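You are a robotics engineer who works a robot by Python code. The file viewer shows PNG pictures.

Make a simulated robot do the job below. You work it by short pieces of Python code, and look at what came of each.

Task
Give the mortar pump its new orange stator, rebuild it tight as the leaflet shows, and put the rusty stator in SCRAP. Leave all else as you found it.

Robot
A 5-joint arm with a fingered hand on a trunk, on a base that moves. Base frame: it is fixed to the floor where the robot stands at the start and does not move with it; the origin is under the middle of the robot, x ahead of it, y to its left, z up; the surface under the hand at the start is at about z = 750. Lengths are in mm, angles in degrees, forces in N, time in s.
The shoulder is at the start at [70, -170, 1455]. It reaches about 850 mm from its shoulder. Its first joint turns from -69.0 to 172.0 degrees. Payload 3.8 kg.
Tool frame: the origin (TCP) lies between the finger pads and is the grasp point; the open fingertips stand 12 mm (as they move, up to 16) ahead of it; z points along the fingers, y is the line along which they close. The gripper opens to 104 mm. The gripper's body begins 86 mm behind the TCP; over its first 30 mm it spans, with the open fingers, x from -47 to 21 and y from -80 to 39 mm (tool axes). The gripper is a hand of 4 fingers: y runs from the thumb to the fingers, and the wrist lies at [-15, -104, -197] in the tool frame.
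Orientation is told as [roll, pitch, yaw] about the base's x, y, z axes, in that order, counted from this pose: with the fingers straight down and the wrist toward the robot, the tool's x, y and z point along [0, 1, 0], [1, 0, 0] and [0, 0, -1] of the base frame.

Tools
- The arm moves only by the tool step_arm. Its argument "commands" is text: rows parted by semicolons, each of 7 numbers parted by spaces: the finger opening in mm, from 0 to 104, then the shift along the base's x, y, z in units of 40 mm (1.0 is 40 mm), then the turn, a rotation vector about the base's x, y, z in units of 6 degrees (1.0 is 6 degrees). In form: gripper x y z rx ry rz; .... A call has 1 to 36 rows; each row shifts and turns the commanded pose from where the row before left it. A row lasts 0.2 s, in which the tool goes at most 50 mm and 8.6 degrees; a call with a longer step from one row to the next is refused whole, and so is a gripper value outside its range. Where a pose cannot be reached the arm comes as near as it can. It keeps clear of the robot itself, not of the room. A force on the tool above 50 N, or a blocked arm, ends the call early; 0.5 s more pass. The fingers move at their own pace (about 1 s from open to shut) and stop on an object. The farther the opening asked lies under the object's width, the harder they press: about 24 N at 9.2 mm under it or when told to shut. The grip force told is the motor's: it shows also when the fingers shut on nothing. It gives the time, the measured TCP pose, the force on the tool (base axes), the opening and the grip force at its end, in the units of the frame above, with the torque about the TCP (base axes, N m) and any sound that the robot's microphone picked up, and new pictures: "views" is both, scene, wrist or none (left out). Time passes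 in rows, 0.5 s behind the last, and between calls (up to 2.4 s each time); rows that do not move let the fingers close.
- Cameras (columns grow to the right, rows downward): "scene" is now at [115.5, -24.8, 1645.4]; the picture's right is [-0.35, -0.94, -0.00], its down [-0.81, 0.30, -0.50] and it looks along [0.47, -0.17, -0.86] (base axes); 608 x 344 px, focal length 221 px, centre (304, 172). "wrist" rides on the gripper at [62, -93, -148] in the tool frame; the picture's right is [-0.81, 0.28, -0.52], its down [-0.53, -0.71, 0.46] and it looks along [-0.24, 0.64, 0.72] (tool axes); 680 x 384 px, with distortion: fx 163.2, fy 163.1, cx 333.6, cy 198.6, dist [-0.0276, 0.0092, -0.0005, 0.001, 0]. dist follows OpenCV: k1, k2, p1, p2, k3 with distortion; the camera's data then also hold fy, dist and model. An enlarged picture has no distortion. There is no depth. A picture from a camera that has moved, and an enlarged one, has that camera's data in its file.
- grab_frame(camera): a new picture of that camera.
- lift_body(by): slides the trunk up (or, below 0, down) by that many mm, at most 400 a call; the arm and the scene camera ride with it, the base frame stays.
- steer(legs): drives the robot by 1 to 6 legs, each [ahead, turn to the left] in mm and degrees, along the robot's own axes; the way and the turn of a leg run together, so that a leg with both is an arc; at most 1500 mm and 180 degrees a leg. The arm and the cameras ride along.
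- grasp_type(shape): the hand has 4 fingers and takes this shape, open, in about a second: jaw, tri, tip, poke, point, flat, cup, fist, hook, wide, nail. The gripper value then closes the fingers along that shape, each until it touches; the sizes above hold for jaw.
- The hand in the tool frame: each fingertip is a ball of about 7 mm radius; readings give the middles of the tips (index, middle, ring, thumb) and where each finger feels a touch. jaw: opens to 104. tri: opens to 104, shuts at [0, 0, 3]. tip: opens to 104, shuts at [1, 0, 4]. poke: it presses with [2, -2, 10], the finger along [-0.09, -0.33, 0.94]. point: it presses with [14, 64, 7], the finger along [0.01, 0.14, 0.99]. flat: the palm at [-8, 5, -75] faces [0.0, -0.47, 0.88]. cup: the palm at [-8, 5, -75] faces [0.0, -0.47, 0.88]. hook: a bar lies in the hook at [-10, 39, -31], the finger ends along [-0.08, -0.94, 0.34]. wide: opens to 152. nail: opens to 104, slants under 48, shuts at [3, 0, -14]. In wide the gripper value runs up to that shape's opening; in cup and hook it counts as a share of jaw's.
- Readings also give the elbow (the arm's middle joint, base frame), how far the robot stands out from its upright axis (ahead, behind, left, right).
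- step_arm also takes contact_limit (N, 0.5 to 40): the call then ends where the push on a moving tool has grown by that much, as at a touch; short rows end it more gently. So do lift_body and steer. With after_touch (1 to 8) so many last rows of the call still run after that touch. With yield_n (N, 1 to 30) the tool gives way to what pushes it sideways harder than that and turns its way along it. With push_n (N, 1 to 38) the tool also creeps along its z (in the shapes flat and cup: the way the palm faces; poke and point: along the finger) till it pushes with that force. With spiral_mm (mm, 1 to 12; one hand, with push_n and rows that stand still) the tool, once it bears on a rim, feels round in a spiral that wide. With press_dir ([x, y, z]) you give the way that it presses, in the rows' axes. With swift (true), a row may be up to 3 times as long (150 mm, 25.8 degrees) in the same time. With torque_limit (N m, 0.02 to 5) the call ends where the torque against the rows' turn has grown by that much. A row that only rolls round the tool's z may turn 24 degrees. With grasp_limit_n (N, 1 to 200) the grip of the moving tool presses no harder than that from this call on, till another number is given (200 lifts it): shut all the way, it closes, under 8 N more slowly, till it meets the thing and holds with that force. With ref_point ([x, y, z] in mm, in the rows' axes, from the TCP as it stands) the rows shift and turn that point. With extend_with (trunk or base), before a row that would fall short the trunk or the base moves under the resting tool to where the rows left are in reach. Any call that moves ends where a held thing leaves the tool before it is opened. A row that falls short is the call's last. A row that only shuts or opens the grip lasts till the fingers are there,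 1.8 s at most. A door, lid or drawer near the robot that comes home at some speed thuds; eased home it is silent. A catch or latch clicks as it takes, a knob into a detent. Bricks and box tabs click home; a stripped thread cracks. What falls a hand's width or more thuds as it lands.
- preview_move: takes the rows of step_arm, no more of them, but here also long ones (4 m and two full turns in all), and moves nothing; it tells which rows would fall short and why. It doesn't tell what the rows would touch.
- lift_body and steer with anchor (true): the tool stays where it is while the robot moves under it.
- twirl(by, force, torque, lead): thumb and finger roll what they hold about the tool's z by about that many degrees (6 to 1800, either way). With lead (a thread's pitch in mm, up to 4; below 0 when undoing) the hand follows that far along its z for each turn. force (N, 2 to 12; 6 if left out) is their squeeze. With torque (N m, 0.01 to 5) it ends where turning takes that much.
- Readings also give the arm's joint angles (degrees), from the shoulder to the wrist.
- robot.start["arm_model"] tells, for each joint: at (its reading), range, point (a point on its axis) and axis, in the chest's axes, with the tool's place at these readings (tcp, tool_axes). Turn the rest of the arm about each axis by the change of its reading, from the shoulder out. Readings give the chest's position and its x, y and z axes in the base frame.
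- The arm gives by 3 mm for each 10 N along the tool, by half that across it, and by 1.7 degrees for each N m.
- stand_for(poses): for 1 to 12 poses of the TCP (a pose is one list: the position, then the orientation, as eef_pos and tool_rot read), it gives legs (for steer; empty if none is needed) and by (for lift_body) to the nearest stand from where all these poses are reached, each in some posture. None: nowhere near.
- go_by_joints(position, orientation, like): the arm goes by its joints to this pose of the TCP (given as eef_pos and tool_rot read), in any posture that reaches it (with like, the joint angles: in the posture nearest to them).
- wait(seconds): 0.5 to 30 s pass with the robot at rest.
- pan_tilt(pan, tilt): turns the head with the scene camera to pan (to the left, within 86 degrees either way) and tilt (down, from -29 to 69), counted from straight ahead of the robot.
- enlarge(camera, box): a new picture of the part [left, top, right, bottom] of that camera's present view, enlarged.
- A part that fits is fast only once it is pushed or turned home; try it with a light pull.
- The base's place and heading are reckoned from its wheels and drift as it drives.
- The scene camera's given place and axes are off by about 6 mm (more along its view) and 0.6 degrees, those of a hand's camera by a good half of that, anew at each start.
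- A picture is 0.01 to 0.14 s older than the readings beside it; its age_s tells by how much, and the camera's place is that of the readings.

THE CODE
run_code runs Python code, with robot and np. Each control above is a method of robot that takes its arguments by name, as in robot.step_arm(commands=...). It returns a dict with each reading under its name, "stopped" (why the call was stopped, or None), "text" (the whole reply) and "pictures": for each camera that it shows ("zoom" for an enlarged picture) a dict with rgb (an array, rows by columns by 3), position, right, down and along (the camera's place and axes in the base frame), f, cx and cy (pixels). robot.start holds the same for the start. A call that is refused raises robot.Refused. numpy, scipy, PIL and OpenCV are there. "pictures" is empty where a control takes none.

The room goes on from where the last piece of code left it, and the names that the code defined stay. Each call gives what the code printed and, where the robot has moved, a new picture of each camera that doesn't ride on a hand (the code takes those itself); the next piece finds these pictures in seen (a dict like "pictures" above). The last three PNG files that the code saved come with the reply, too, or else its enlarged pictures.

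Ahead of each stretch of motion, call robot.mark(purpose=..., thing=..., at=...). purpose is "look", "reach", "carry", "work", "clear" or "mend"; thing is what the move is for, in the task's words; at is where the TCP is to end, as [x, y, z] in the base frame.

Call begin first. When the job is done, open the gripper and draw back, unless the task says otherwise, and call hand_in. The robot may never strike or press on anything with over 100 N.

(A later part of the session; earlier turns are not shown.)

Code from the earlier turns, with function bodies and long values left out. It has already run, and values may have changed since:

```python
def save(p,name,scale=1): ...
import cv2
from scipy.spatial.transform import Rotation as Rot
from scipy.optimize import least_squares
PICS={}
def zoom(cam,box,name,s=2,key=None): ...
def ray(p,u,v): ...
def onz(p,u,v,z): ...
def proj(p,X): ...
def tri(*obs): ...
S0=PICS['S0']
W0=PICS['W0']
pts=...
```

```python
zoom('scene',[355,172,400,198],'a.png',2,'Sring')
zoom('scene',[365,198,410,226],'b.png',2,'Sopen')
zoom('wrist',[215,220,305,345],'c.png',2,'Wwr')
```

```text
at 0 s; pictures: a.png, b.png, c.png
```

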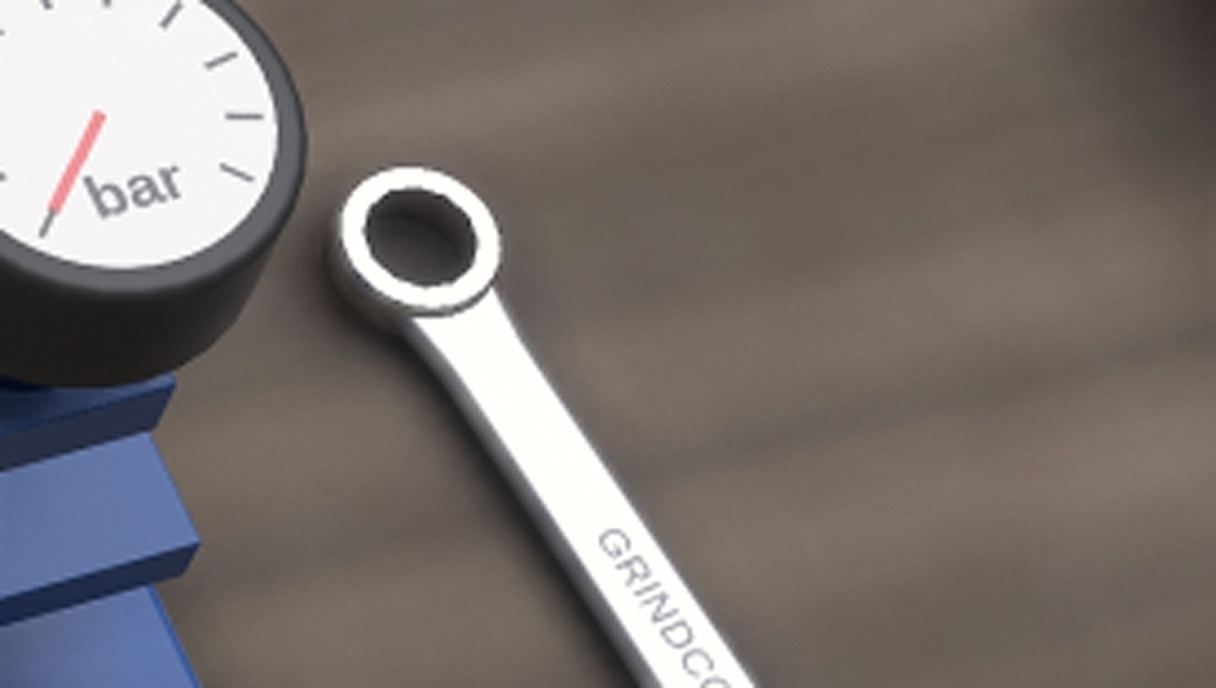

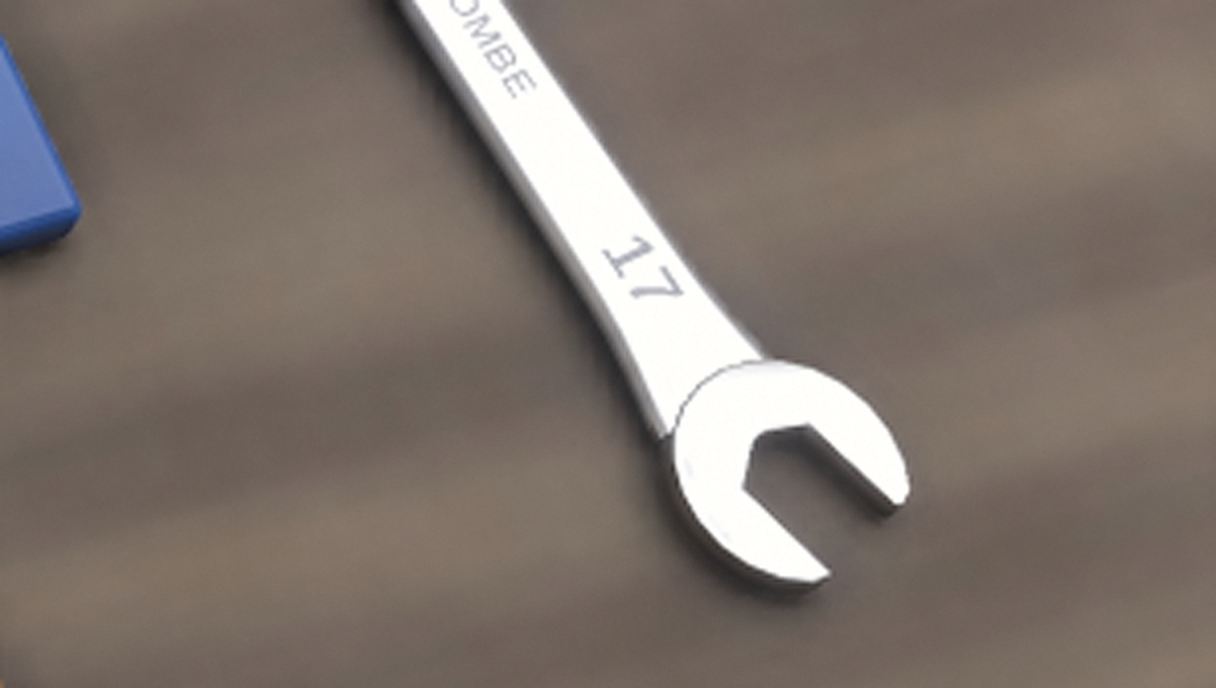

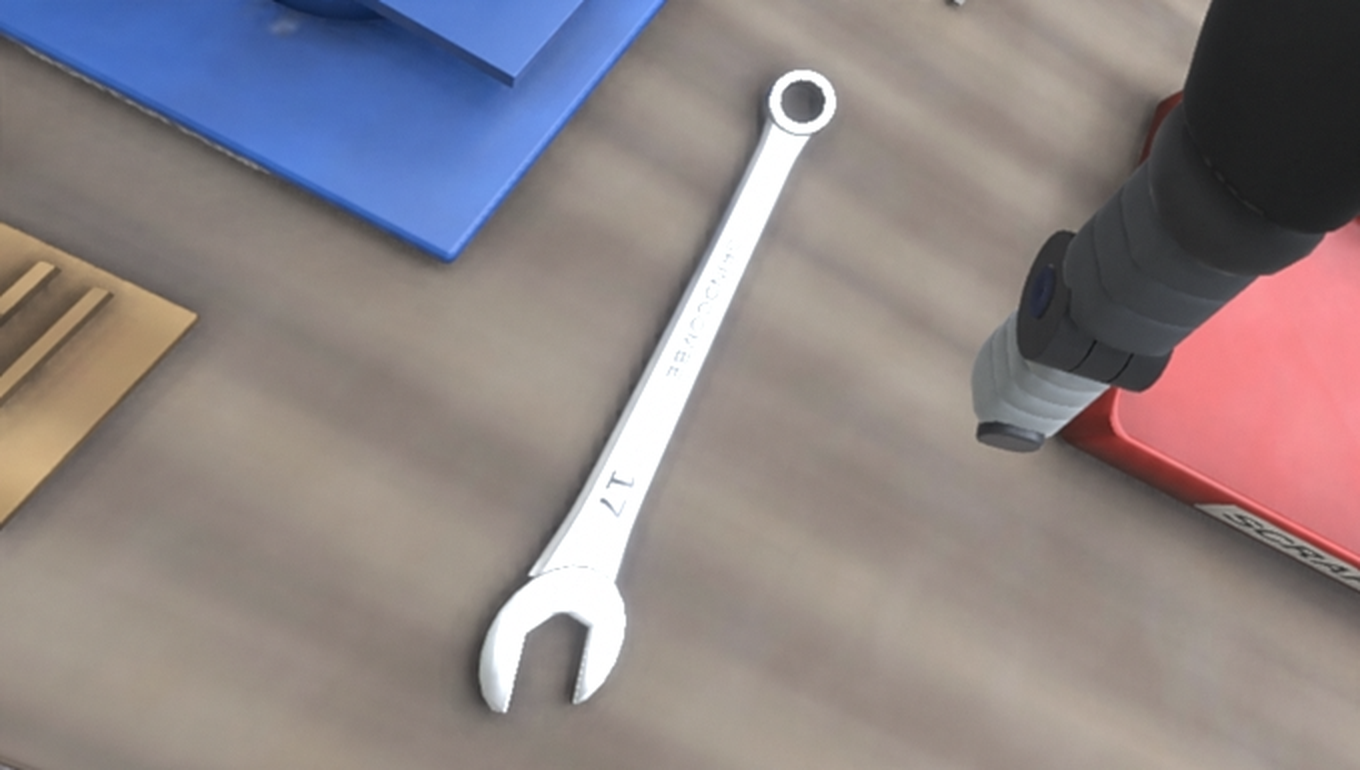

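```python
AM=robot.start['arm_model']
JI=[0,1,3,5,6]
q0=np.array(AM['at'])[JI]; PT=np.array(AM['point'])[JI]; AX=np.array(AM['axis'])[JI]; AX/=np.linalg.norm(AX,axis=1)[:,None]
RNG=np.array(AM['range'])[JI]
T0=np.array(AM['tcp']); R0=np.array(AM['tool_axes']).T
RB=np.array([[0,1,0],[1,0,0],[0,0,-1.]]).T
def fk(q,links=False):
    R=np.eye(3);t=np.zeros(3);L=[]
    for i in range(5):
        Ri=Rot.from_rotvec(AX[i]*np.radians(q[i]-q0[i])).as_matrix()
        L.append(R@PT[i]+t)
        t=t+R@(PT[i]-Ri@PT[i]); R=R@Ri
    if links: return R@T0+t,R@R0,L
    return R@T0+t,R@R0
def rpy2R(rpy): return Rot.from_euler('xyz',rpy,degrees=True).as_matrix()@RB
def R2rpy(R): return Rot.from_matrix(R@RB.T).as_euler('xyz',degrees=True)
def ik_down(p,qi=None,zdir=(0,0,-1)):
    qi=q0 if qi is None else qi
    def f(q):
        t,R=fk(q); return np.r_[t-p,300*(R[:,2]-zdir)]
    s=least_squares(f,np.clip(qi,RNG[:,0]+.1,RNG[:,1]-.1),bounds=(RNG[:,0],RNG[:,1]))
    return s.x,np.linalg.norm(s.fun),R2rpy(fk(s.x)[1])
for xy in [(440,-366),(450,-235),(400,-470),(280,-300),(600,-50),(520,-650)]:
    print(xy)
    for dz in [-150,-200,-250,-300,-350,-400,-450,-500,-550,-600,-650,-700]:
        q,e,r=ik_down(np.array([*xy,dz]))
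        print('   ',dz,q,round(e,1),r)
```

```text
(440, -366)
    -150 [-42.9 137.6  74.6  82.5  51.1] 28.5 [  0.9  -3.3 105. ]
    -200 [-47.5 136.   77.3  75.2  48.6] 22.7 [  0.7  -2.5 103.6]
    -250 [-51.6 134.2  80.4  67.2  46.5] 11.4 [  0.4  -1.2 101.5]
    -300 [-50.6 125.8  89.2  47.8  58.7] 0.0 [-0.   0.  80.3]
    -350 [-49.  114.5 103.3  12.   82.7] 0.0 [ 0.   0.  40.3]
    -400 [-65.5 132.1 117.2 -43.1 149.2] 0.0 [  0.   -0.  -19.8]
    -450 [-66.  130.2 114.7 -38.3 146.7] 43.7 [  0.1   2.7 -18.8]
    -500 [-52.4  96.6 110.2 -10.1  83.9] 104.5 [ 0.3 -0.6 16.2]
    -550 [ -6.6  25.1  93.4 -57.9  44.4] 0.0 [ -0.  -0. -35.]
    -600 [ -4.9  22.4  81.8 -46.3  39.1] 0.0 [ -0.   0. -31.]
    -650 [ -1.2  19.8  67.6 -34.4  34.2] 0.0 [ -0.    0.  -28.1]
    -700 [  5.5  17.3  47.9 -20.5  29.6] 0.0 [  0.    0.  -26.1]
(450, -235)
    -150 [-24.7 138.5 113.5  33.4  92.1] 0.0 [ 0.   0.  67.1]
    -200 [-30.3 135.9 117.5  20.5  93.8] 0.0 [-0.   0.  59.3]
    -250 [-36.5 134.8 126.1  -6.1 108.7] 0.0 [ 0.   0.  36.1]
    -300 [-48.9 147.  132.8 -37.7 143.6] 3.5 [0.1 0.1 4.5]
    -350 [-56.7 147.  130.6 -43.7 150.6] 26.2 [ 0.7  1.1 -3.9]
    -400 [-63.7 147.  127.1 -46.8 157.4] 50.6 [  1.4   2.3 -11.1]
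    -450 [-51.  114.  122.5 -10.3  85.4] 119.6 [ 0.6  1.7 35.9]
    -500 [-52.7 106.8 121.   -8.1  76.3] 155.1 [ 0.4  0.3 37.9]
    -550 [ -6.7  10.3  99.2 -56.6  17.1] 0.0 [  0.    0.  -12.6]
    -600 [ -5.5   9.1  87.9 -46.3  15.2] 0.0 [  0.   -0.  -11.3]
    -650 [ -2.6   8.   74.4 -35.5  13.4] 0.0 [  0.    0.  -10.4]
    -700 [  2.6   7.   57.  -23.2  11.7] 0.0 [ 0.  -0.  -9.7]
(400, -470)
    -150 [-54.6 128.7  45.5 103.4  43.6] 51.4 [  1.5  -6.  100. ]
    -200 [-57.6 126.9  51.3  94.6  41.5] 44.5 [ 1.4 -5.2 98.7]
    -250 [-60.3 125.3  57.   85.4  39.7] 32.5 [ 1.  -3.8 97.1]
    -300 [-62.7 123.6  62.7  75.7  38.3] 15.5 [ 0.5 -1.8 95.2]
    -350 [-58.4 114.7  74.1  55.   52.4] 0.0 [-0.   0.  72.3]
    -400 [-53.3 102.1  88.2  21.1  75.9] 0.0 [ 0.  -0.  32.5]
    -450 [-53.1  95.2 100.8 -12.1  97. ] 23.9 [ 0.1 -0.  -2.2]
    -500 [-49.9  83.6 100.4 -11.9  85.9] 62.9 [ 0.2 -3.  -2.7]
    -550 [ -8.   34.9  87.6 -63.6  70.2] 0.0 [ -0.   -0.  -60.2]
    -600 [ -6.8  31.8  76.2 -47.9  60.5] 0.0 [  0.    0.  -50.5]
    -650 [ -2.4  28.3  61.1 -33.5  52. ] 0.0 [ -0.    0.  -44.4]
    -700 [  6.7  24.8  37.9 -16.8  43.9] 0.0 [ -0.    0.  -40.6]
(280, -300)
    -150 [-28.9 147.  114.   68.2  47.3] 111.3 [  3.1  -7.3 125.4]
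    -200 [-39.4 147.  113.6  59.6  42. ] 111.0 [  3.4  -7.  125.1]
    -250 [-49.6 144.7 111.4  52.1  37.6] 103.4 [  3.3  -6.6 122.9]
    -300 [-57.9 135.8 108.5  44.   36.6] 85.9 [  2.7  -6.2 112.3]
    -350 [-63.2 128.2 109.   34.5  35.2] 59.0 [  1.6  -3.9 103.6]
    -400 [-66.  120.4 111.   24.9  35.3] 25.3 [ 0.6 -1.4 93.8]
    -450 [-59.2  84.9 124.5 -15.3  57.5] 4.7 [ 0.  -0.2 32.8]
    -500 [-40.7  35.9 125.6 -52.   47.7] 0.0 [ -0.   0. -16.]
    -550 [-37.6  28.9 115.2 -43.6  39.5] 0.0 [  0.    0.  -14.7]
    -600 [-33.9  23.5 103.8 -35.4  33.4] 0.0 [  0.   -0.  -14.1]
    -650 [-29.4  19.3  91.1 -26.8  28.7] 0.0 [  0.    0.  -13.8]
    -700 [-23.7  16.1  76.3 -17.4  24.9] 0.0 [ -0.    0.  -13.8]
(600, -50)
    -150 [-22.1 147.  127.3  -6.9 141.7] 192.6 [ 5.6 -6.8 16.8]
    -200 [-27.5 147.  127.9 -12.1 142.9] 198.4 [ 5.9 -4.9 13.7]
    -250 [-33.  147.  127.9 -16.8 144.8] 207.9 [ 6.2 -3.   9.9]
    -300 [-38.6 147.  127.3 -21.  147.5] 220.6 [ 6.6 -1.   5.7]
    -350 [-44.2 147.  126.1 -24.7 151. ] 236.3 [7. 1. 1.]
    -400 [-49.7 147.  124.4 -27.7 155. ] 254.5 [ 7.4  2.9 -4. ]
    -450 [-55.1 147.  122.2 -30.1 159.6] 274.8 [ 7.8  4.7 -9.3]
    -500 [-60.4 147.  119.7 -31.8 164.5] 297.0 [  8.1   6.5 -14.7]
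    -550 [-65.4 147.  116.8 -32.9 169.7] 320.9 [  8.3   8.1 -20.1]
    -600 [-66.  147.  116.1 -31.5 169.2] 347.7 [  8.    9.2 -19.6]
    -650 [-66.  147.  115.7 -30.2 168. ] 379.1 [  7.6  10.  -18.3]
    -700 [-66.  147.  115.5 -29.  166.7] 414.0 [  7.3  10.7 -17.1]
(520, -650)
    -150 [-52.1 121.1  36.7  55.  119.2] 0.0 [0.  0.  2.4]
    -200 [-53.9 119.4  44.1  44.1 121.6] 0.0 [ 0.   0.  -2.6]
    -250 [-57.4 118.9  50.7  31.4 128.4] 0.0 [ -0.    0.  -11.6]
    -300 [-64.  120.6  55.2  18.4 141.1] 0.0 [  0.   -0.  -23.8]
    -350 [-66.  119.9  62.3   7.2 145.4] 21.2 [ -0.   -1.3 -29.3]
    -400 [-66.  118.   69.   -1.1 145.5] 53.9 [  0.   -2.3 -31.7]
    -450 [-66.  116.1  73.8  -6.7 145. ] 90.7 [  0.1  -2.5 -33.4]
    -500 [-66.  114.2  77.4 -10.4 144.2] 130.1 [  0.1  -2.1 -34.5]
    -550 [-66.  112.3  80.  -12.9 143.2] 171.2 [  0.2  -1.5 -35.4]
    -600 [-66.  110.4  82.1 -14.6 142. ] 213.5 [  0.3  -0.8 -36.2]
    -650 [ 33.1  33.5  10.8 -17.3  45.9] 86.3 [  0.6  -3.9 -57.6]
    -700 [ 29.9  32.2  11.  -13.4  45.6] 118.9 [  0.6  -4.  -54.8]
at 0 s; pictures: none, as the robot has not moved
```

```python
SA=zoom('scene',[180,120,490,300],'a.png',2.5,'SA')
SB=zoom('scene',[270,210,375,270],'b.png',2.5,'SB')
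SC=zoom('scene',[225,140,310,230],'c.png',2.5,'SC')
```

```text
at 0 s; pictures: a.png, b.png, c.png
```

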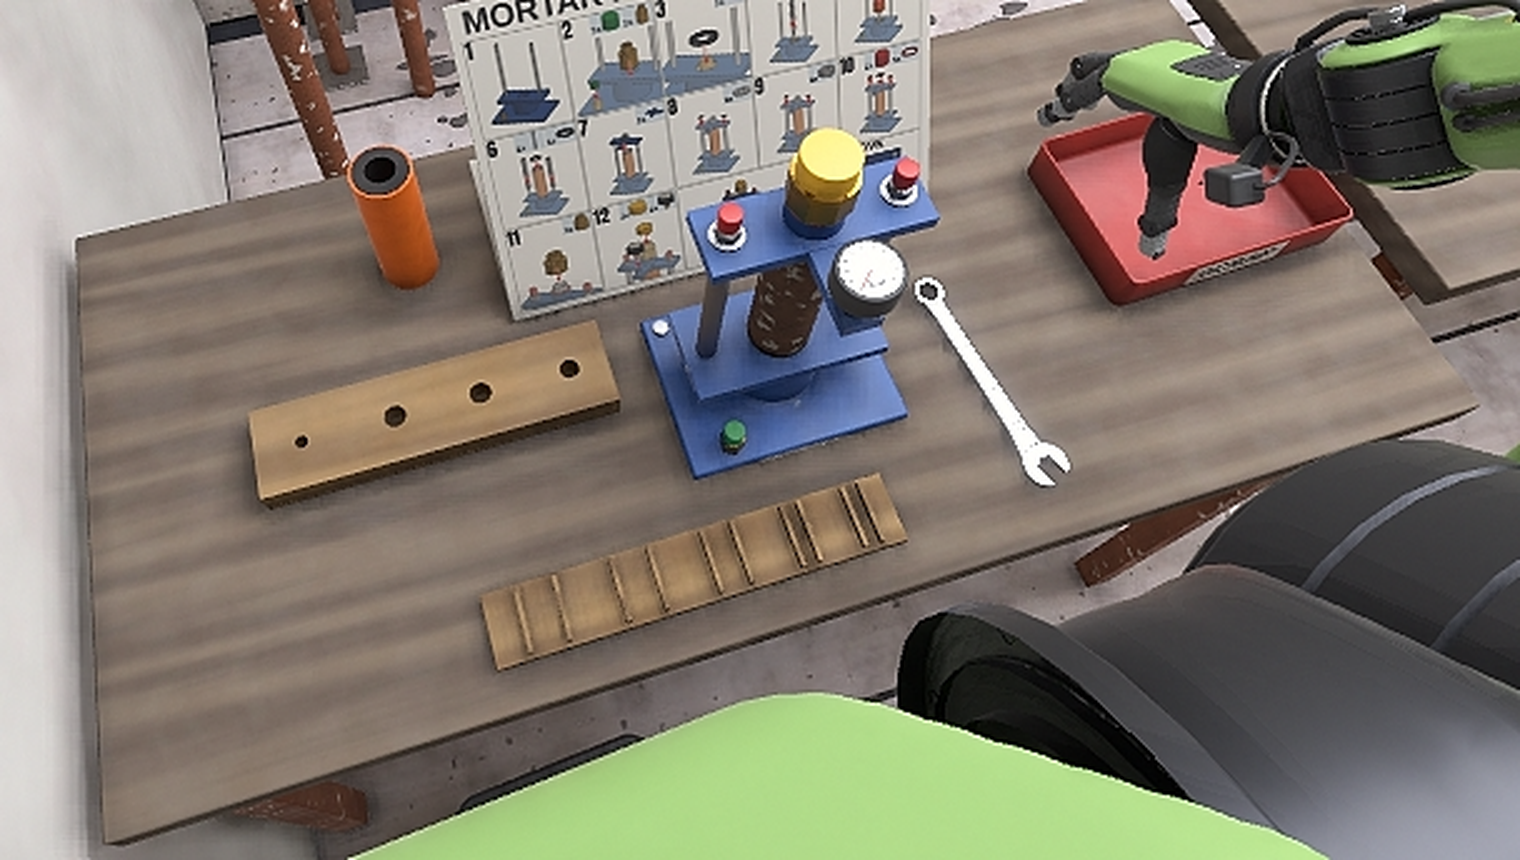

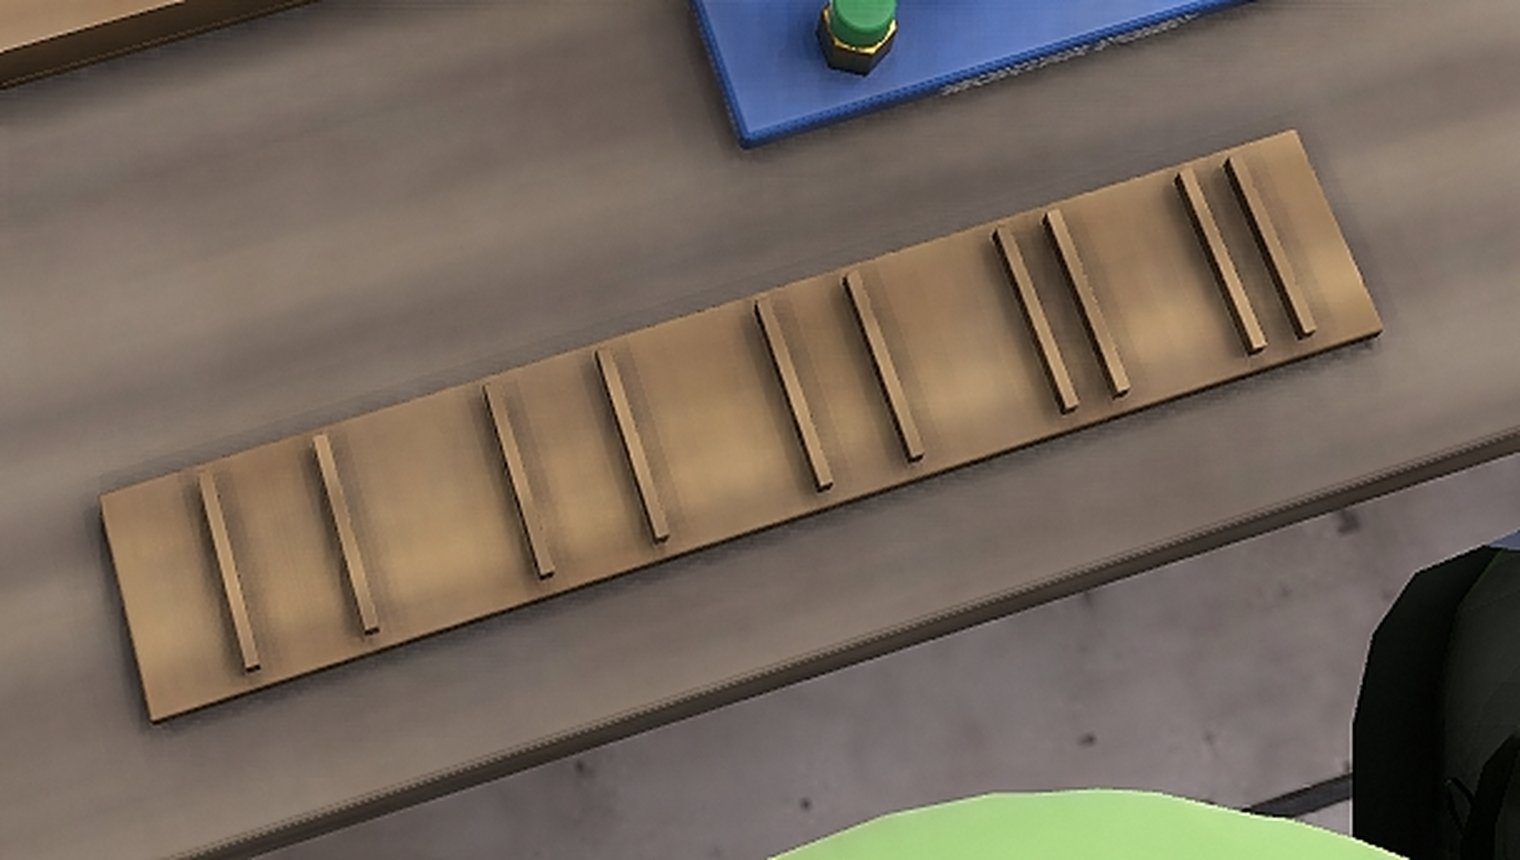

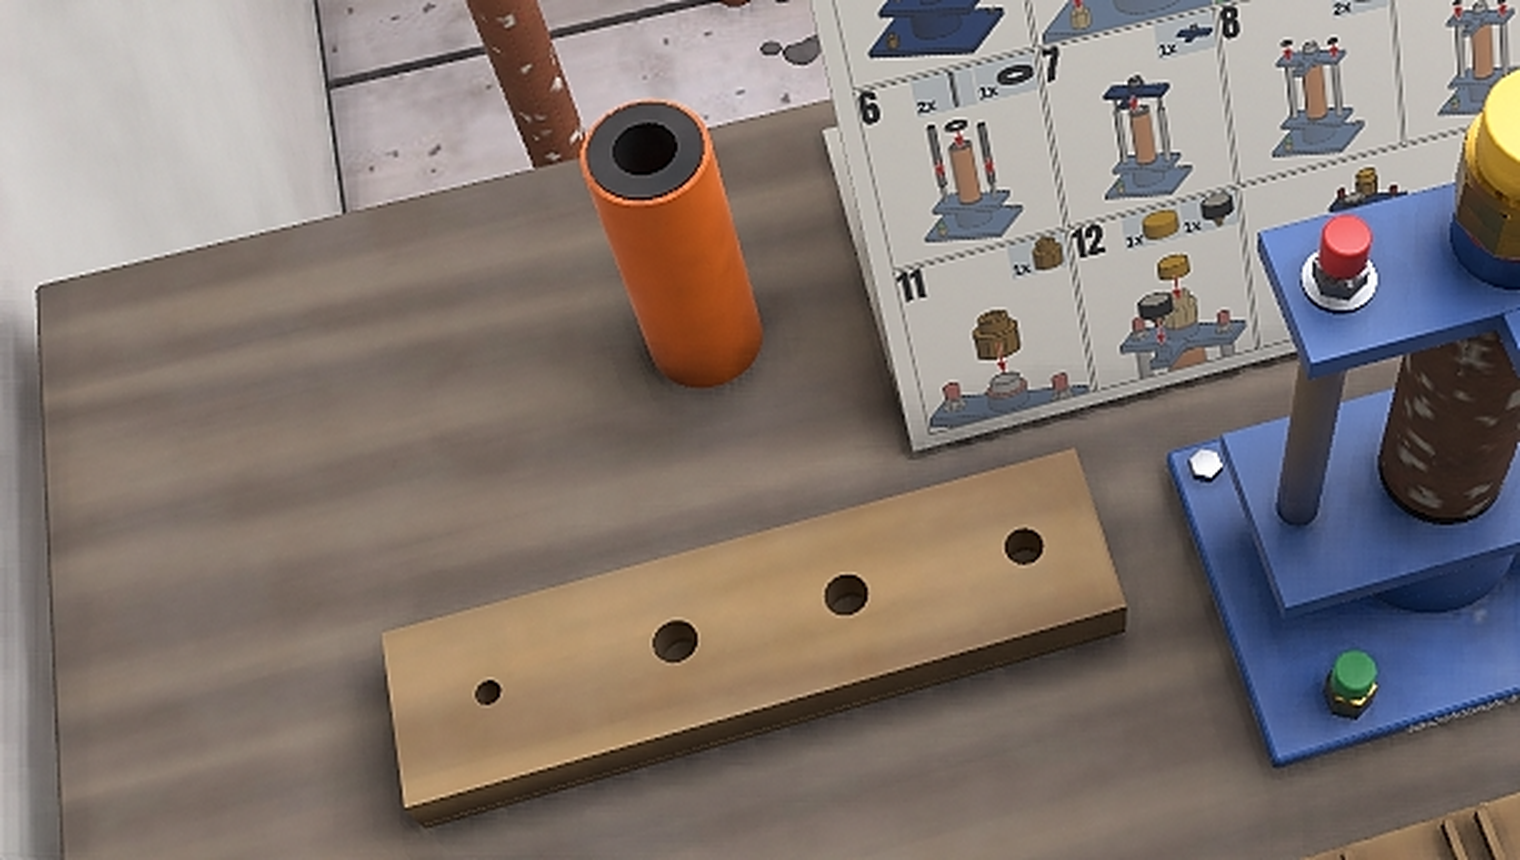

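```python
for n,uv in dict(nearL=(108,843),nearR=(1477,405),farL=(77,241),farR=(1180,5),leafL=(514,320),trayNL=(1120,303),trayFL=(1030,172),trayNR=(1320,243)).items(): print(n,onz(SA,*uv,748))
for n,uv in dict(r1=(208,473),r1b=(252,665),r2=(320,437),r2b=(372,628),r3=(492,384),r3b=(546,572),r4=(604,350),r4b=(661,537),r5=(764,301),r5b=(825,484),r6=(853,273),r6b=(916,455),r7=(1004,228),r7b=(1070,406),r8=(1053,212),r8b=(1122,389),r9=(1187,171),r9b=(1258,346),r10=(1236,157),r10b=(1308,330)).items(): print(n,onz(SB,*uv,757))
print('stator base',onz(SC,706,338,748))
for z in [890,900,910,920,930]: print(onz(SC,646,149,z), np.linalg.norm(onz(SC,582,160,z)-onz(SC,710,140,z)),np.linalg.norm(onz(SC,613,154,z)-onz(SC,678,144,z)))
for uv in [(488,692),(675,640),(846,594),(1023,546),(384,633),(1075,450),(1126,606),(404,807)]: print(onz(SC,*uv,775))
Ww=PICS['Wwr']
print('ring',tri((PICS['Sring'],420,238),(Ww,802,101)))
print('jawtip1',tri((PICS['Sopen'],829,572),(Ww,503,711)))
print('jawtip2',tri((PICS['Sopen'],900,504),(Ww,577,703)))
print('throat',tri((PICS['Sopen'],775,428),(Ww,558,612)))
```

```text
nearL [257.2 321.9 748. ]
nearR [ 178.7 -882.4  748. ]
farL [797.  286.8 748. ]
farR [ 680.2 -921.   748. ]
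leafL [563.9 -91.3 748. ]
trayNL [ 379.7 -639.1  748. ]
trayFL [ 540.7 -639.2  748. ]
trayNR [ 367.7 -862.   748. ]
r1 [325.  -18.5 757. ]
r1b [273.5 -14.2 757. ]
r2 [323.4 -50.3 757. ]
r2b [271.3 -47.2 757. ]
r3 [320.5 -99.6 757. ]
r3b [268.5 -95.8 757. ]
r4 [ 318.4 -132.1  757. ]
r4b [ 266.2 -128.3  757. ]
r5 [ 315.5 -179.2  757. ]
r5b [ 263.6 -175.4  757. ]
r6 [ 314.  -205.8  757. ]
r6b [ 262.  -201.9  757. ]
r7 [ 310.9 -251.2  757. ]
r7b [ 259.3 -247.2  757. ]
r8 [ 310.2 -266.2  757. ]
r8b [ 258.5 -262.7  757. ]
r9 [ 307.7 -307.4  757. ]
r9b [ 255.9 -303.5  757. ]
r10 [ 306.5 -322.5  757. ]
r10b [ 255.1 -318.6  757. ]
stator base [655.7 -15.4 748. ]
[670.2 -16.7 890. ] 55.18820487096552 28.026169508110033
[662.9 -16.8 900. ] 54.457622333621536 27.655158527065417
[655.6 -16.9 910. ] 53.727039796277516 27.2841475460208
[648.2 -17.  920. ] 52.99645725893352 26.91313656497618
[640.9 -17.2 930. ] 52.26587472158955 26.542125583931583
[502.4 117.6 775. ]
[497.4  36.1 775. ]
[492.1 -40.2 775. ]
[ 486.6 -121.   775. ]
[544.9 154.6 775. ]
[ 523.4 -159.1  775. ]
[ 443.7 -154.1  775. ]
[464.8 161.2 775. ]
ring (array([ 455.5, -471.4,  756.8]), [5.2, 5.2])
jawtip1 (array([ 253.3, -488.9,  733.5]), [3.9, 3.9])
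jawtip2 (array([ 260.1, -509.3,  729.1]), [3.9, 3.9])
throat (array([ 278.3, -488.4,  743.8]), [5.2, 5.2])
at 0 s; pictures: none, as the robot has not moved
```

```python
def rodr(a,th):
    K=np.array([[0,-a[2],a[1]],[a[2],0,-a[0]],[-a[1],a[0],0]]);return np.eye(3)+np.sin(th)*K+(1-np.cos(th))*K@K
def fkJ(q):
    R=np.eye(3);t=np.zeros(3);P=[];A=[]
    for i in range(5):
        Ri=rodr(AX[i],np.radians(q[i]-q0[i]))
        P.append(R@PT[i]+t);A.append(R@AX[i])
        t=t+R@(PT[i]-Ri@PT[i]); R=R@Ri
    p=R@T0+t;P=np.array(P);A=np.array(A)
    return p,R@R0,np.cross(A,p-P).T,A.T,P
def ikd(p,qi,zdir=np.array([0,0,-1.]),it=40):
    q=np.array(qi,float)
    for k in range(it):
        t,R,Jv,Jw,_=fkJ(q)
        e=np.r_[p-t,300*(zdir-R[:,2])]
        if np.linalg.norm(e)<0.02:break
        J=np.vstack([Jv,300*np.cross(Jw.T,R[:,2]).T])
        dq=np.degrees(np.linalg.solve(J.T@J+4*np.eye(5),J.T@e))
        m=np.abs(dq).max()
        if m>15:dq*=15/m
        q=np.clip(q+dq,RNG[:,0],RNG[:,1])
    t,R,Jv,Jw,_=fkJ(q)
    J=np.vstack([Jv,300*np.cross(Jw.T,R[:,2]).T])
    return q,np.linalg.norm(np.r_[p-t,300*(zdir-R[:,2])]),R2rpy(R)[2],np.linalg.svd(J)[1][4]
ys=list(range(-655,146,50))
for dz in [-300,-380,-450,-480,-550,-620,-700]:
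    print('dz',dz,' y:',' '.join('%5d'%y for y in ys))
    for x in [280,360,440,520,600,680,760]:
        q,e,yw,s=ikd(np.array([x,-155,dz]),[0,0,90,-60,0])
        row={-155:(e,yw)};qc=q
        for sg in (1,-1):
            q=qc;ok=e<1
            for y in np.arange(-155,(146 if sg>0 else -656),10*sg):
                if ok: q,e2,yw,s=ikd(np.array([x,y,dz]),q); ok=e2<1
                row[y]=(0 if ok else 9,yw)
        print('   x',x,'    ',' '.join('%5d'%row[y][1] if row[y][0]<1 else '    .' for y in ys),qc)
```

```text
-255  -205  -155  -105   -55    -5    45    95   145
   x 280          .     .     .     .     .     .     .     .     .     .     .     .     .     .     .     .     . [ -18.6    0.3  144.  -115.     0.6]
   x 360          .     .     .     .     .     .     .     .     .     .     .     .     .     .     .     .     . [  -1.     0.2  144.  -115.     0.4]
   x 440          .     .     .     .     .     .     .     .   -28   -14     0    13    28     .     .     .     . [  10.5    0.2  137.7 -111.3    0.3]
   x 520        -87   -89   -86   -80   -71   -60   -48   -36   -24   -12     0    11    23    35     .     .     . [  20.6    0.1  121.3 -104.9    0.2]
   x 600        -60   -66   -65   -61   -55   -47   -38   -29   -19   -10     0     9    19    28    37     .     . [ 30.8   0.1 102.7 -96.5   0.2]
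   x 680          .     .   -44   -45   -42   -37   -30   -23   -16    -8     0     7    15    23    29    35     . [ 42.4   0.1  80.3 -85.6   0.1]
   x 760          .     .     .     .     .     .   -22   -17   -12    -6     0     6    11    16     .     .     . [ 58.4   0.1  47.6 -69.    0.1]
dz -380  y:  -655  -605  -555  -505  -455  -405  -355  -305  -255  -205  -155  -105   -55    -5    45    95   145
   x 280          .     .     .     .     .     .     .     .     .     .     .     .     .     .     .     .     . [-32.4   0.3 144.  -84.2   0.5]
   x 360          .     .     .     .     .     .   -62   -41   -26   -12     0    12    26     .     .     .     . [-14.2   0.2 142.8 -91.6   0.3]
   x 440       -115  -120  -118  -105   -86   -68   -52   -37   -24   -12     0    11    24     .     .     .     . [ -0.4   0.2 129.7 -92.4   0.3]
   x 520        -84   -85   -82   -75   -65   -54   -43   -32   -21   -10     0    10    21    32     .     .     . [ 11.9   0.1 114.2 -89.1   0.2]
   x 600          .   -62   -62   -58   -52   -44   -36   -27   -18    -9     0     8    17    26    35     .     . [ 23.9   0.1  95.9 -82.9   0.2]
   x 680          .     .     .   -43   -40   -35   -29   -22   -15    -7     0     7    14    21    28    34     . [ 37.2   0.1  72.9 -73.1   0.1]
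   x 760          .     .     .     .     .     .     .   -16   -11    -6     0     5    11     .     .     .     . [ 57.2   0.1  34.  -54.2   0.1]
dz -450  y:  -655  -605  -555  -505  -455  -405  -355  -305  -255  -205  -155  -105   -55    -5    45    95   145
   x 280          .     .     .     .     .     .     .   -19   -13    -7     0     7     .     .     .     .     . [-36.3   0.2 140.  -66.7   0.4]
   x 360          .     .     .     .     .   -68   -46   -31   -20    -9     0     9    20     .     .     .     . [-20.2   0.2 131.6 -74.5   0.3]
   x 440       -105  -108  -103   -89   -73   -57   -43   -31   -20   -10     0     9    20    31     .     .     . [ -5.9   0.1 119.9 -76.9   0.2]
   x 520        -75   -78   -74   -67   -58   -48   -38   -28   -18    -9     0     9    18    28    38     .     . [  7.2   0.1 105.1 -75.3   0.2]
   x 600          .     .   -57   -53   -47   -40   -33   -24   -16    -8     0     8    16    24    32    39     . [ 20.3   0.1  86.8 -70.1   0.2]
   x 680          .     .     .     .   -36   -33   -27   -21   -14    -7     0     6    13    20    26    31     . [ 35.3   0.1  62.  -60.4   0.1]
   x 760          .     .     .     .     .     .     .     .     .     .     .     .     .     .     .     .     . [ 63.6   0.1   6.5 -33.2   0.1]
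dz -480  y:  -655  -605  -555  -505  -455  -405  -355  -305  -255  -205  -155  -105   -55    -5    45    95   145
   x 280          .     .     .     .     .     .   -15   -17   -12    -6     0     6     .     .     .     .     . [-36.7   0.2 134.1 -60.4   0.3]
   x 360          .     .     .     .   -88   -58   -40   -28   -17    -8     0     8    18     .     .     .     . [-21.4   0.2 126.2 -67.9   0.3]
   x 440        -99  -101   -94   -81   -66   -52   -39   -28   -18    -9     0     9    18    29     .     .     . [ -7.3   0.1 114.9 -70.7   0.2]
   x 520          .   -74   -70   -63   -55   -45   -36   -26   -17    -8     0     8    17    26    35     .     . [  6.    0.1 100.4 -69.4   0.2]
   x 600          .     .   -54   -51   -45   -39   -31   -23   -15    -8     0     7    15    23    30    38     . [ 19.6   0.1  81.8 -64.4   0.1]
   x 680          .     .     .     .     .   -31   -26   -20   -13    -6     0     6    13    19    25     .     . [ 35.5   0.1  55.7 -54.2   0.1]
   x 760          .     .     .     .     .     .     .     .     .     .     .     .     .     .     .     .     . [ 62.2   0.1   4.4 -29.6   0.1]
dz -550  y:  -655  -605  -555  -505  -455  -405  -355  -305  -255  -205  -155  -105   -55    -5    45    95   145
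   x 280          .     .     .     .   -40   -27   -20   -15   -10    -5     0     5    10     .     .     .     . [-35.5   0.2 119.5 -47.    0.2]
   x 360          .     .     .   -79   -57   -42   -31   -22   -14    -7     0     7    14    22     .     .     . [-21.7   0.1 112.4 -53.6   0.2]
   x 440        -81   -82   -75   -65   -53   -42   -32   -24   -15    -7     0     7    15    24     .     .     . [ -8.2   0.1 101.7 -56.4   0.2]
   x 520          .     .   -60   -55   -47   -39   -31   -23   -15    -7     0     7    15    23    31     .     . [  5.3   0.1  87.1 -55.4   0.2]
   x 600          .     .     .     .   -40   -34   -28   -21   -14    -7     0     6    14    20    27    34    38 [ 20.    0.1  67.1 -50.1   0.1]
   x 680          .     .     .     .     .     .     .     .   -12    -6     0     6    11     .     .     .     . [ 41.    0.1  30.9 -34.9   0.1]
   x 760          .     .     .     .     .     .     .     .     .     .     .     .     .     .     .     .     . [ 58.    0.1   2.  -22.9   0.1]
dz -620  y:  -655  -605  -555  -505  -455  -405  -355  -305  -255  -205  -155  -105   -55    -5    45    95   145
   x 280          .     .   -79   -48   -35   -26   -19   -14    -9    -4     0     4     9    14     .     .     . [-31.8   0.1 103.1 -34.4   0.2]
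   x 360          .   -81   -69   -55   -43   -34   -26   -18   -12    -6     0     6    12    19     .     .     . [-19.3   0.1  96.3 -40.    0.2]
   x 440          .     .   -61   -53   -44   -35   -28   -20   -13    -6     0     6    13    20    28     .     . [ -6.2   0.1  85.5 -42.2   0.2]
   x 520          .     .     .   -47   -41   -34   -27   -20   -13    -6     0     6    13    20    27    34     . [  7.8   0.1  69.7 -40.5   0.1]
   x 600          .     .     .     .     .     .   -24   -19   -12    -6     0     6    12    18     .     .     . [ 25.1   0.1  44.2 -32.3   0.1]
   x 680          .     .     .     .     .     .     .     .     .     .     .     .     .     .     .     .     . [ 49.2   0.1   2.  -14.1   0.1]
   x 760          .     .     .     .     .     .     .     .     .     .     .     .     .     .     .     .     . [ 53.    0.    2.  -18.    0.1]
dz -700  y:  -655  -605  -555  -505  -455  -405  -355  -305  -255  -205  -155  -105   -55    -5    45    95   145
   x 280          .     .   -53   -42   -33   -25   -19   -14    -9    -4     0     4     9    14    20     .     . [-24.5   0.1  80.9 -19.4   0.2]
   x 360          .     .     .   -45   -37   -29   -23   -16   -11    -5     0     5    11    17    23    30     . [-12.9   0.1  73.4 -23.5   0.1]
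   x 440          .     .     .     .   -38   -31   -24   -18   -12    -6     0     5    11    18    24    31     . [  0.4   0.1  60.5 -24.    0.1]
   x 520          .     .     .     .     .     .     .   -18   -12    -6     0     5    11     .     .     .     . [ 17.7   0.1  36.8 -17.6   0.1]
   x 600          .     .     .     .     .     .     .     .     .     .     .     .     .     .     .     .     . [39.3  0.1  2.  -4.3  0.1]
   x 680          .     .     .     .     .     .     .     .     .     .     .     .     .     .     .     .     . [44.2  0.   2.  -9.2  0.1]
   x 760          .     .     .     .     .     .     .     .     .     .     .     .     .     .     .     .     . [ 48.    0.    2.  -13.2   0.1]
at 0 s; pictures: none, as the robot has not moved
```

```python
CH=np.array([-0.6,0.1,1454.9])
def sol(p,chz=None,qi=None):
    c=CH.copy()
    if chz is not None:c[2]=chz
    p=np.array(p,float)-c
    q=ikd(np.array([p[0],-155,p[2]]),[0,0,90,-60,0])[0]
    for y in np.linspace(-155,p[1],12): q,e,yw,s=ikd(np.array([p[0],y,p[2]]),q)
    return q,round(e,2),round(yw,2),round(s,1)
for n,p,c in [('capR',(439,-366,1026),None),('hovR',(439,-366,1090),None),('hovR2',(439,-400,1090),None),('nutR',(439,-366,1009),None),('nutL',(449,-235,1009),None),('st',(444,-301,965),None),('st_up',(444,-301,1140),1488),('st_up',(444,-301,1160),1488),('fl',(444,-301,1036),None),('fl',(444,-301,1090),None),('park',(390,-120,757),None),('park',(390,-20,757),None),('rack',(283,-257,760),None),('new',(655,-16,890),None),('new',(655,-16,890),1350),('scrap',(450,-700,895),1300),('scrap',(450,-740,895),1250),('wr',(360,-485,752),1262)]:
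    print(n,p,c,*sol(p,c))
qs=np.array([-53.0,96.3,95.9,-5.9,96.3])
for tgt in [(439,-366,1090),(439,-400,1090)]:
  qt=sol(tgt)[0]
  for t in np.linspace(0,1,11):
    p,R,_,_,P=fkJ(qs+(qt-qs)*t); print(round(t,1),p+CH,R2rpy(R),'elbow',P[2]+CH,'wrist',P[3]+CH,'thumb',p+CH+R@[0,-60,8])
```

```text
capR (439, -366, 1026) None [ -2.7  30.4 113.8 -88.4  57.1] 0.0 -49.34 92.5
hovR (439, -366, 1090) None [   3.9   31.8  120.5 -105.1   61. ] 0.0 -57.68 91.2
hovR2 (439, -400, 1090) None [   6.3   34.5  115.4 -108.2   69.5] 0.01 -69.2 81.7
nutR (439, -366, 1009) None [ -4.   29.8 111.6 -83.9  55.5] 0.0 -47.04 93.6
nutL (449, -235, 1009) None [ -4.5  12.7 118.1 -78.4  21.3] 0.0 -16.32 119.0
st (444, -301, 965) None [ -6.8  20.7 108.8 -70.1  35.6] 0.0 -27.25 113.6
st_up (444, -301, 1140) 1488 [   4.4   24.4  127.9 -103.9   43.2] 0.0 -38.88 105.9
st_up (444, -301, 1160) 1488 [   7.1   24.6  129.6 -108.7   43.5] 0.0 -40.36 106.2
fl (444, -301, 1036) None [ -3.1  23.  119.8 -86.7  40.5] 0.0 -32.96 107.8
fl (444, -301, 1090) None [  2.3  24.2 126.2 -99.8  42.8] 0.0 -37.54 106.0
park (390, -120, 757) None [ -8.   -3.3  69.5 -24.6  -5.5] 0.01 3.9 117.3
park (390, -20, 757) None [ -5.8 -12.6  64.7 -23.7 -21.1] 0.0 15.84 107.5
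rack (283, -257, 760) None [-24.4  11.8  80.  -19.6  18. ] 0.0 -9.64 119.9
new (655, -16, 890) None [ 42.2 -10.2  23.5 -29.9 -12.6] 0.01 16.98 26.7
new (655, -16, 890) 1350 [ 33.8 -11.9  61.  -59.5 -16.5] 0.0 19.93 102.0
scrap (450, -700, 895) 1300 [ 38.2  46.6  36.4 -72.   71.7] 0.0 -100.76 61.5
scrap (450, -740, 895) 1250 [ 47.6  50.5  28.1 -67.2  59.8] 0.01 -95.73 45.3
wr (360, -485, 752) 1262 [ -6.3  37.   93.8 -90.7  96.4] 0.0 -93.32 20.4
0.0 [ 393. -492. 1029.] [-0. -0.  0.] elbow [ 117.  -506.6 1453.8] wrist [ 288.5 -506.9 1226.2] thumb [ 333. -492. 1021.]
0.1 [ 406.2 -508.8 1037.8] [-3.5 -6.1 -6.8] elbow [  88.9 -508.6 1432.7] wrist [ 281.9 -496.7 1223.4] thumb [ 347.7 -502.3 1023.5]
0.2 [ 415.1 -520.8 1045.8] [ -5.7 -11.1 -13.9] elbow [  65.7 -506.4 1406.2] wrist [ 279.8 -482.4 1219.7] thumb [ 359.3 -507.8 1026.4]
0.3 [ 420.6 -527.  1052.2] [ -6.7 -14.9 -21.2] elbow [  48.5 -499.9 1375.6] wrist [ 282.1 -464.5 1216.4] thumb [ 368.1 -507.7 1029.2]
0.4 [ 423.8 -526.4 1056.9] [ -6.7 -17.2 -28.6] elbow [  38.  -489.2 1342.3] wrist [ 288.7 -443.6 1214.8] thumb [ 375.  -500.9 1031.5]
0.5 [ 425.7 -518.3 1059.9] [ -5.9 -17.9 -35.9] elbow [  34.7 -474.5 1307.7] wrist [ 299.  -420.1 1216. ] thumb [ 380.9 -486.9 1033.9]
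0.6 [ 427.4 -502.2 1062.2] [ -4.6 -17.  -42.6] elbow [  38.7 -455.9 1273.4] wrist [ 312.1 -394.8 1220.9] thumb [ 386.4 -465.4 1037.1]
0.7 [ 429.6 -478.4 1064.9] [ -3.3 -14.5 -48.5] elbow [  49.8 -433.6 1241. ] wrist [ 327.  -368.1 1230.3] thumb [ 392.  -436.7 1042.2]
0.8 [ 432.5 -447.1 1069.5] [ -2.  -10.6 -53.1] elbow [  67.5 -408.1 1212. ] wrist [ 342.5 -340.7 1244.4] thumb [ 397.7 -401.3 1050.6]
0.9 [ 435.9 -409.2 1077.5] [ -0.9  -5.7 -56.2] elbow [  90.8 -379.5 1187.7] wrist [ 357.4 -313.  1263.5] thumb [ 403.  -360.3 1063.5]
1.0 [ 439. -366. 1090.] [  0.    0.  -57.7] elbow [ 118.7 -348.2 1169.2] wrist [ 370.5 -285.7 1287.2] thumb [ 406.9 -315.3 1082. ]
0.0 [ 393. -492. 1029.] [-0. -0.  0.] elbow [ 117.  -506.6 1453.8] wrist [ 288.5 -506.9 1226.2] thumb [ 333. -492. 1021.]
0.1 [ 409.2 -514.1 1040.5] [-3.7 -6.5 -7.8] elbow [  90.1 -508.6 1433.9] wrist [ 284.  -499.3 1225.3] thumb [ 351.  -506.7 1025.8]
0.2 [ 419.7 -531.7 1051.1] [ -5.8 -11.9 -15.8] elbow [  68.2 -506.7 1408.6] wrist [ 283.6 -487.8 1223. ] thumb [ 364.6 -516.9 1030.9]
0.3 [ 425.5 -543.4 1059.6] [ -6.5 -16.1 -24.2] elbow [  52.1 -500.9 1379.2] wrist [ 287.2 -472.8 1220.6] thumb [ 374.6 -521.5 1035.4]
0.4 [ 427.9 -547.9 1065.5] [ -6.1 -18.6 -32.9] elbow [  42.8 -491.3 1347. ] wrist [ 295.  -454.8 1219.4] thumb [ 381.8 -519.1 1038.8]
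0.5 [ 428.4 -544.2 1068.8] [ -4.8 -19.5 -41.4] elbow [  40.6 -477.9 1313.6] wrist [ 306.3 -434.2 1220.5] thumb [ 387.6 -509.  1041.3]
0.6 [ 428.6 -531.8 1070.4] [ -3.2 -18.5 -49.5] elbow [  45.6 -460.9 1280.5] wrist [ 320.7 -411.4 1224.8] thumb [ 393.  -490.8 1043.8]
0.7 [ 429.5 -510.6 1071.5] [ -1.7 -15.8 -56.6] elbow [  57.7 -440.5 1249.2] wrist [ 337.1 -386.8 1233.3] thumb [ 398.7 -464.4 1047.5]
0.8 [ 431.7 -480.9 1074. ] [ -0.7 -11.6 -62.3] elbow [  76.3 -417.  1221.2] wrist [ 354.6 -361.1 1246.4] thumb [ 405.1 -430.3 1054.1]
0.9 [ 435.1 -443.6 1079.6] [ -0.1  -6.2 -66.6] elbow [ 100.5 -390.6 1197.8] wrist [ 371.9 -334.5 1264.3] thumb [ 411.7 -389.7 1065.1]
1.0 [ 439. -400. 1090.] [  0.    0.  -69.2] elbow [ 129.4 -361.6 1180.2] wrist [ 387.9 -307.6 1287.2] thumb [ 417.7 -343.9 1082. ]
at 0 s; pictures: none, as the robot has not moved
```

```python
def ik6(xy,R,qi,it=40):
    q=np.array(qi,float)
    for k in range(it):
        t,Rc,Jv,Jw,_=fkJ(q)
        e=np.r_[np.array(xy)-t[:2],300*Rot.from_matrix(R@Rc.T).as_rotvec()]
        if np.linalg.norm(e)<0.02:break
        J=np.vstack([Jv[:2],300*Jw])
        dq=np.degrees(np.linalg.solve(J.T@J+4*np.eye(5),J.T@e))
        m=np.abs(dq).max()
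        if m>20:dq*=20/m
        q=np.clip(q+dq,RNG[:,0],RNG[:,1])
    return q,np.linalg.norm(e),t[2]
rs=np.random.RandomState(0)
SEEDS=[[-53,96,96,-6,96],[-5,30,110,-85,55],[-50,125,80,55,55],[-60,130,115,-40,145],[-40,60,110,-40,70],[20,50,60,-90,90],[-20,10,90,-40,15],[-30,135,115,20,95],[60,100,80,-90,150]]
def allsol(xy,yaw):
    out=[]
    for s in SEEDS:
        q,e,dz=ik6(xy,rpy2R([0,0,yaw]),s,25)
        if e<0.1 and not any(abs(q-o[0]).max()<2 for o in out): out.append((q,dz))
    return sorted(out,key=lambda o:-o[1])
for xy in [(440,-366),(450,-235),(370,-485)]:
    print(xy)
    for yaw in range(-100,101,10):
        print('  ',yaw,' | '.join('%d %s'%(dz,np.round(q).astype(int)) for q,dz in allsol(xy,yaw)))
```

```text
(440, -366)
   -100 
   -90 
   -80 
   -70 
   -60 -343 [   7   32  122 -110   61]
   -50 -423 [ -2  30 114 -90  57]
   -40 -501 [ -6  28 103 -70  50]
   -30 -615 [ -4  22  78 -43  38]
   -20 -400 [-66 132 117 -43 150]
   -10 -375 [-57 123 118 -36 131]
   0 -367 [-53 117 117 -27 117]
   10 -364 [-51 114 114 -17 106]
   20 -362 [-50 113 111  -8  97]
   30 -357 [-49 113 107   2  90]
   40 -350 [-49 114 103  12  83]
   50 -339 [-49 117 100  21  77]
   60 -327 [-49 119  96  30  71]
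   70 -313 [-50 122  93  39  65]
   80 -300 [-51 126  89  48  59]
   90 -289 [-52 129  86  55  52]
   100 -285 [-54 133  83  61  45]
(450, -235)
   -100 
   -90 
   -80 
   -70 
   -60 
   -50 
   -40 
   -30 
   -20 -360 [  3  14 129 -98  24]
   -10 -673 [  0   7  67 -30  13]
   0 
   10 -282 [-45 144 133 -32 137]
   20 -267 [-41 139 131 -22 124]
   30 -256 [-38 136 128 -12 114]
   40 -244 [-36 134 125  -2 106]
   50 -227 [-33 135 121   9  99]
   60 -197 [-30 136 117  22  93]
   70 
   80 
   90 
   100 
(370, -485)
   -100 -493 [ -2  36  93 -97  99]
   -90 -506 [ -6  37  94 -89  93]
   -80 -523 [ -9  37  93 -80  87]
   -70 -545 [-11  37  90 -69  81]
   -60 -575 [-12  36  84 -57  73]
   -50 -625 [-10  33  72 -41  62]
   -40 
   -30 -437 [-61 102 107 -35 127]
   -20 -439 [-56  95 105 -27 111]
   -10 -442 [-54  92 101 -17 100]
   0 -443 [-53  91  98  -8  91]
   10 -440 [-53  92  94   2  84]
   20 -433 [-54  94  91  11  78]
   30 -424 [-55  97  87  21  72]
   40 -413 [-56 100  84  29  67]
   50 -401 [-57 103  80  38  61]
   60 -389 [-59 107  77  46  55]
   70 -378 [-61 110  74  53  49]
   80 -369 [-63 114  71  60  43]
   90 
   100
at 0 s; pictures: none, as the robot has not moved
```

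```python
def pv(c):
    try:
        r=robot.preview_move(commands=c); print(c[:90],'->',r['text'][:900],'\n')
    except robot.Refused as e: print('refused',e)
pv(';'.join(['104 0 0 0.25 0 0 0']*10))
pv(';'.join(['104 0 0 -0.25 0 0 0']*14))
pv(';'.join(['104 0 0 0 0 0 1']*14))
pv(';'.join(['104 0 0.4 0 0 0 0']*14))
r=robot.preview_move(commands='104 0 0 -1 0 0 0'); print(r)
print(robot.stand_for(poses=[[439,-366,1026,0,0,10],[449,-235,1026,0,0,20]]))
```

```text
104 0 0 0.25 0 0 0;104 0 0 0.25 0 0 0;104 0 0 0.25 0 0 0;104 0 0 0.25 0 0 0;104 0 0 0.25 0 -> would fall short: row 1, 2, 3, 4, 5, 6, 7, 8, 9, 10 (row 1: the arm can't take that pose from this posture; short by 10.0 mm and 0.0 degrees; no clear posture reaches the last pose from here; with extend_with the robot looks for a place from which the rows are in reach)
fingertips at the last pose, as now bent (base frame): [[451.0, -486.0, 1125.0], [452.0, -503.0, 1124.0], [452.0, -520.0, 1128.0], [334.0, -492.0, 1126.0]] 

104 0 0 -0.25 0 0 0;104 0 0 -0.25 0 0 0;104 0 0 -0.25 0 0 0;104 0 0 -0.25 0 0 0;104 0 0 -0 -> would fall short: row 1, 2, 3, 4, 5, 6, 7, 8, 9, 10, 11, 12, 13, 14 (row 1: the arm can't take that pose from this posture; short by 9.0 mm and 0.0 degrees; no clear posture reaches the last pose from here; it does with the tool turned by [-30.0, 0.0, 0.0] degrees about the base axes; with extend_with the robot looks for a place from which the rows are in reach)
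fingertips at the last pose, as now bent (base frame): [[451.0, -486.0, 885.0], [452.0, -503.0, 884.0], [452.0, -520.0, 888.0], [334.0, -492.0, 886.0]] 

104 0 0 0 0 0 1;104 0 0 0 0 0 1;104 0 0 0 0 0 1;104 0 0 0 0 0 1;104 0 0 0 0 0 1;104 0 0 0  -> would fall short: row 2, 5, 6, 7, 8, 9, 10, 11, 12, 13, 14 (row 2: the arm can't take that pose from this posture; short by 2.0 mm and 6.0 degrees; no clear posture reaches the last pose from here; with extend_with the robot looks for a place from which the rows are in reach)
fingertips at the last pose, as now bent (base frame): [[394.0, -434.0, 1025.0], [411.0, -435.0, 1024.0], [427.0, -437.0, 1028.0], [387.0, -551.0, 1026.0]] 

104 0 0.4 0 0 0 0;104 0 0.4 0 0 0 0;104 0 0.4 0 0 0 0;104 0 0.4 0 0 0 0;104 0 0.4 0 0 0 0; -> would fall short: row 3, 5, 6, 7, 8, 9, 10, 11, 12, 13, 14 (row 3: the arm can't take that pose from this posture; short by 17.0 mm and 0.0 degrees; no clear posture reaches the last pose from here; it does with the tool turned by [-15.0, 0.0, 0.0] degrees about the base axes; with extend_with the robot looks for a place from which the rows are in reach)
fingertips at the last pose, as now bent (base frame): [[451.0, -262.0, 1025.0], [452.0, -279.0, 1024.0], [452.0, -296.0, 1028.0], [334.0, -268.0, 1026.0]] 

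{'stopped': None, 'text': "would fall short: row 1 (row 1: the arm can't take that pose from this posture; short by 39.0 mm and 0.0 degrees; no clear posture reaches the last pose from here; with extend_with the robot looks for a place from which the rows are in reach)\nfingertips at the last pose, as now bent (base frame): [[451.0, -486.0, 985.0], [452.0, -503.0, 984.0], [452.0, -520.0, 988.0], [334.0, -492.0, 986.0]]", 'would fall short': "row 1 (row 1: the arm can't take that pose from this posture; short by 39.0 mm and 0.0 degrees; no clear posture reaches the last pose from here; with extend_with the robot looks for a place from which the rows are in reach)", 'fingertips at the last pose, as now bent (base frame)': [[451.0, -486.0, 985.0], [452.0, -503.0, 984.0], [452.0, -520.0, 988.0], [334.0, -492.0, 986.0]], 'pictures': {}}
{'stopped': None, 'text': 'legs: None\nby: None', 'legs': None, 'by': None, 'pictures': {}}
at 0 s; pictures: scene
```

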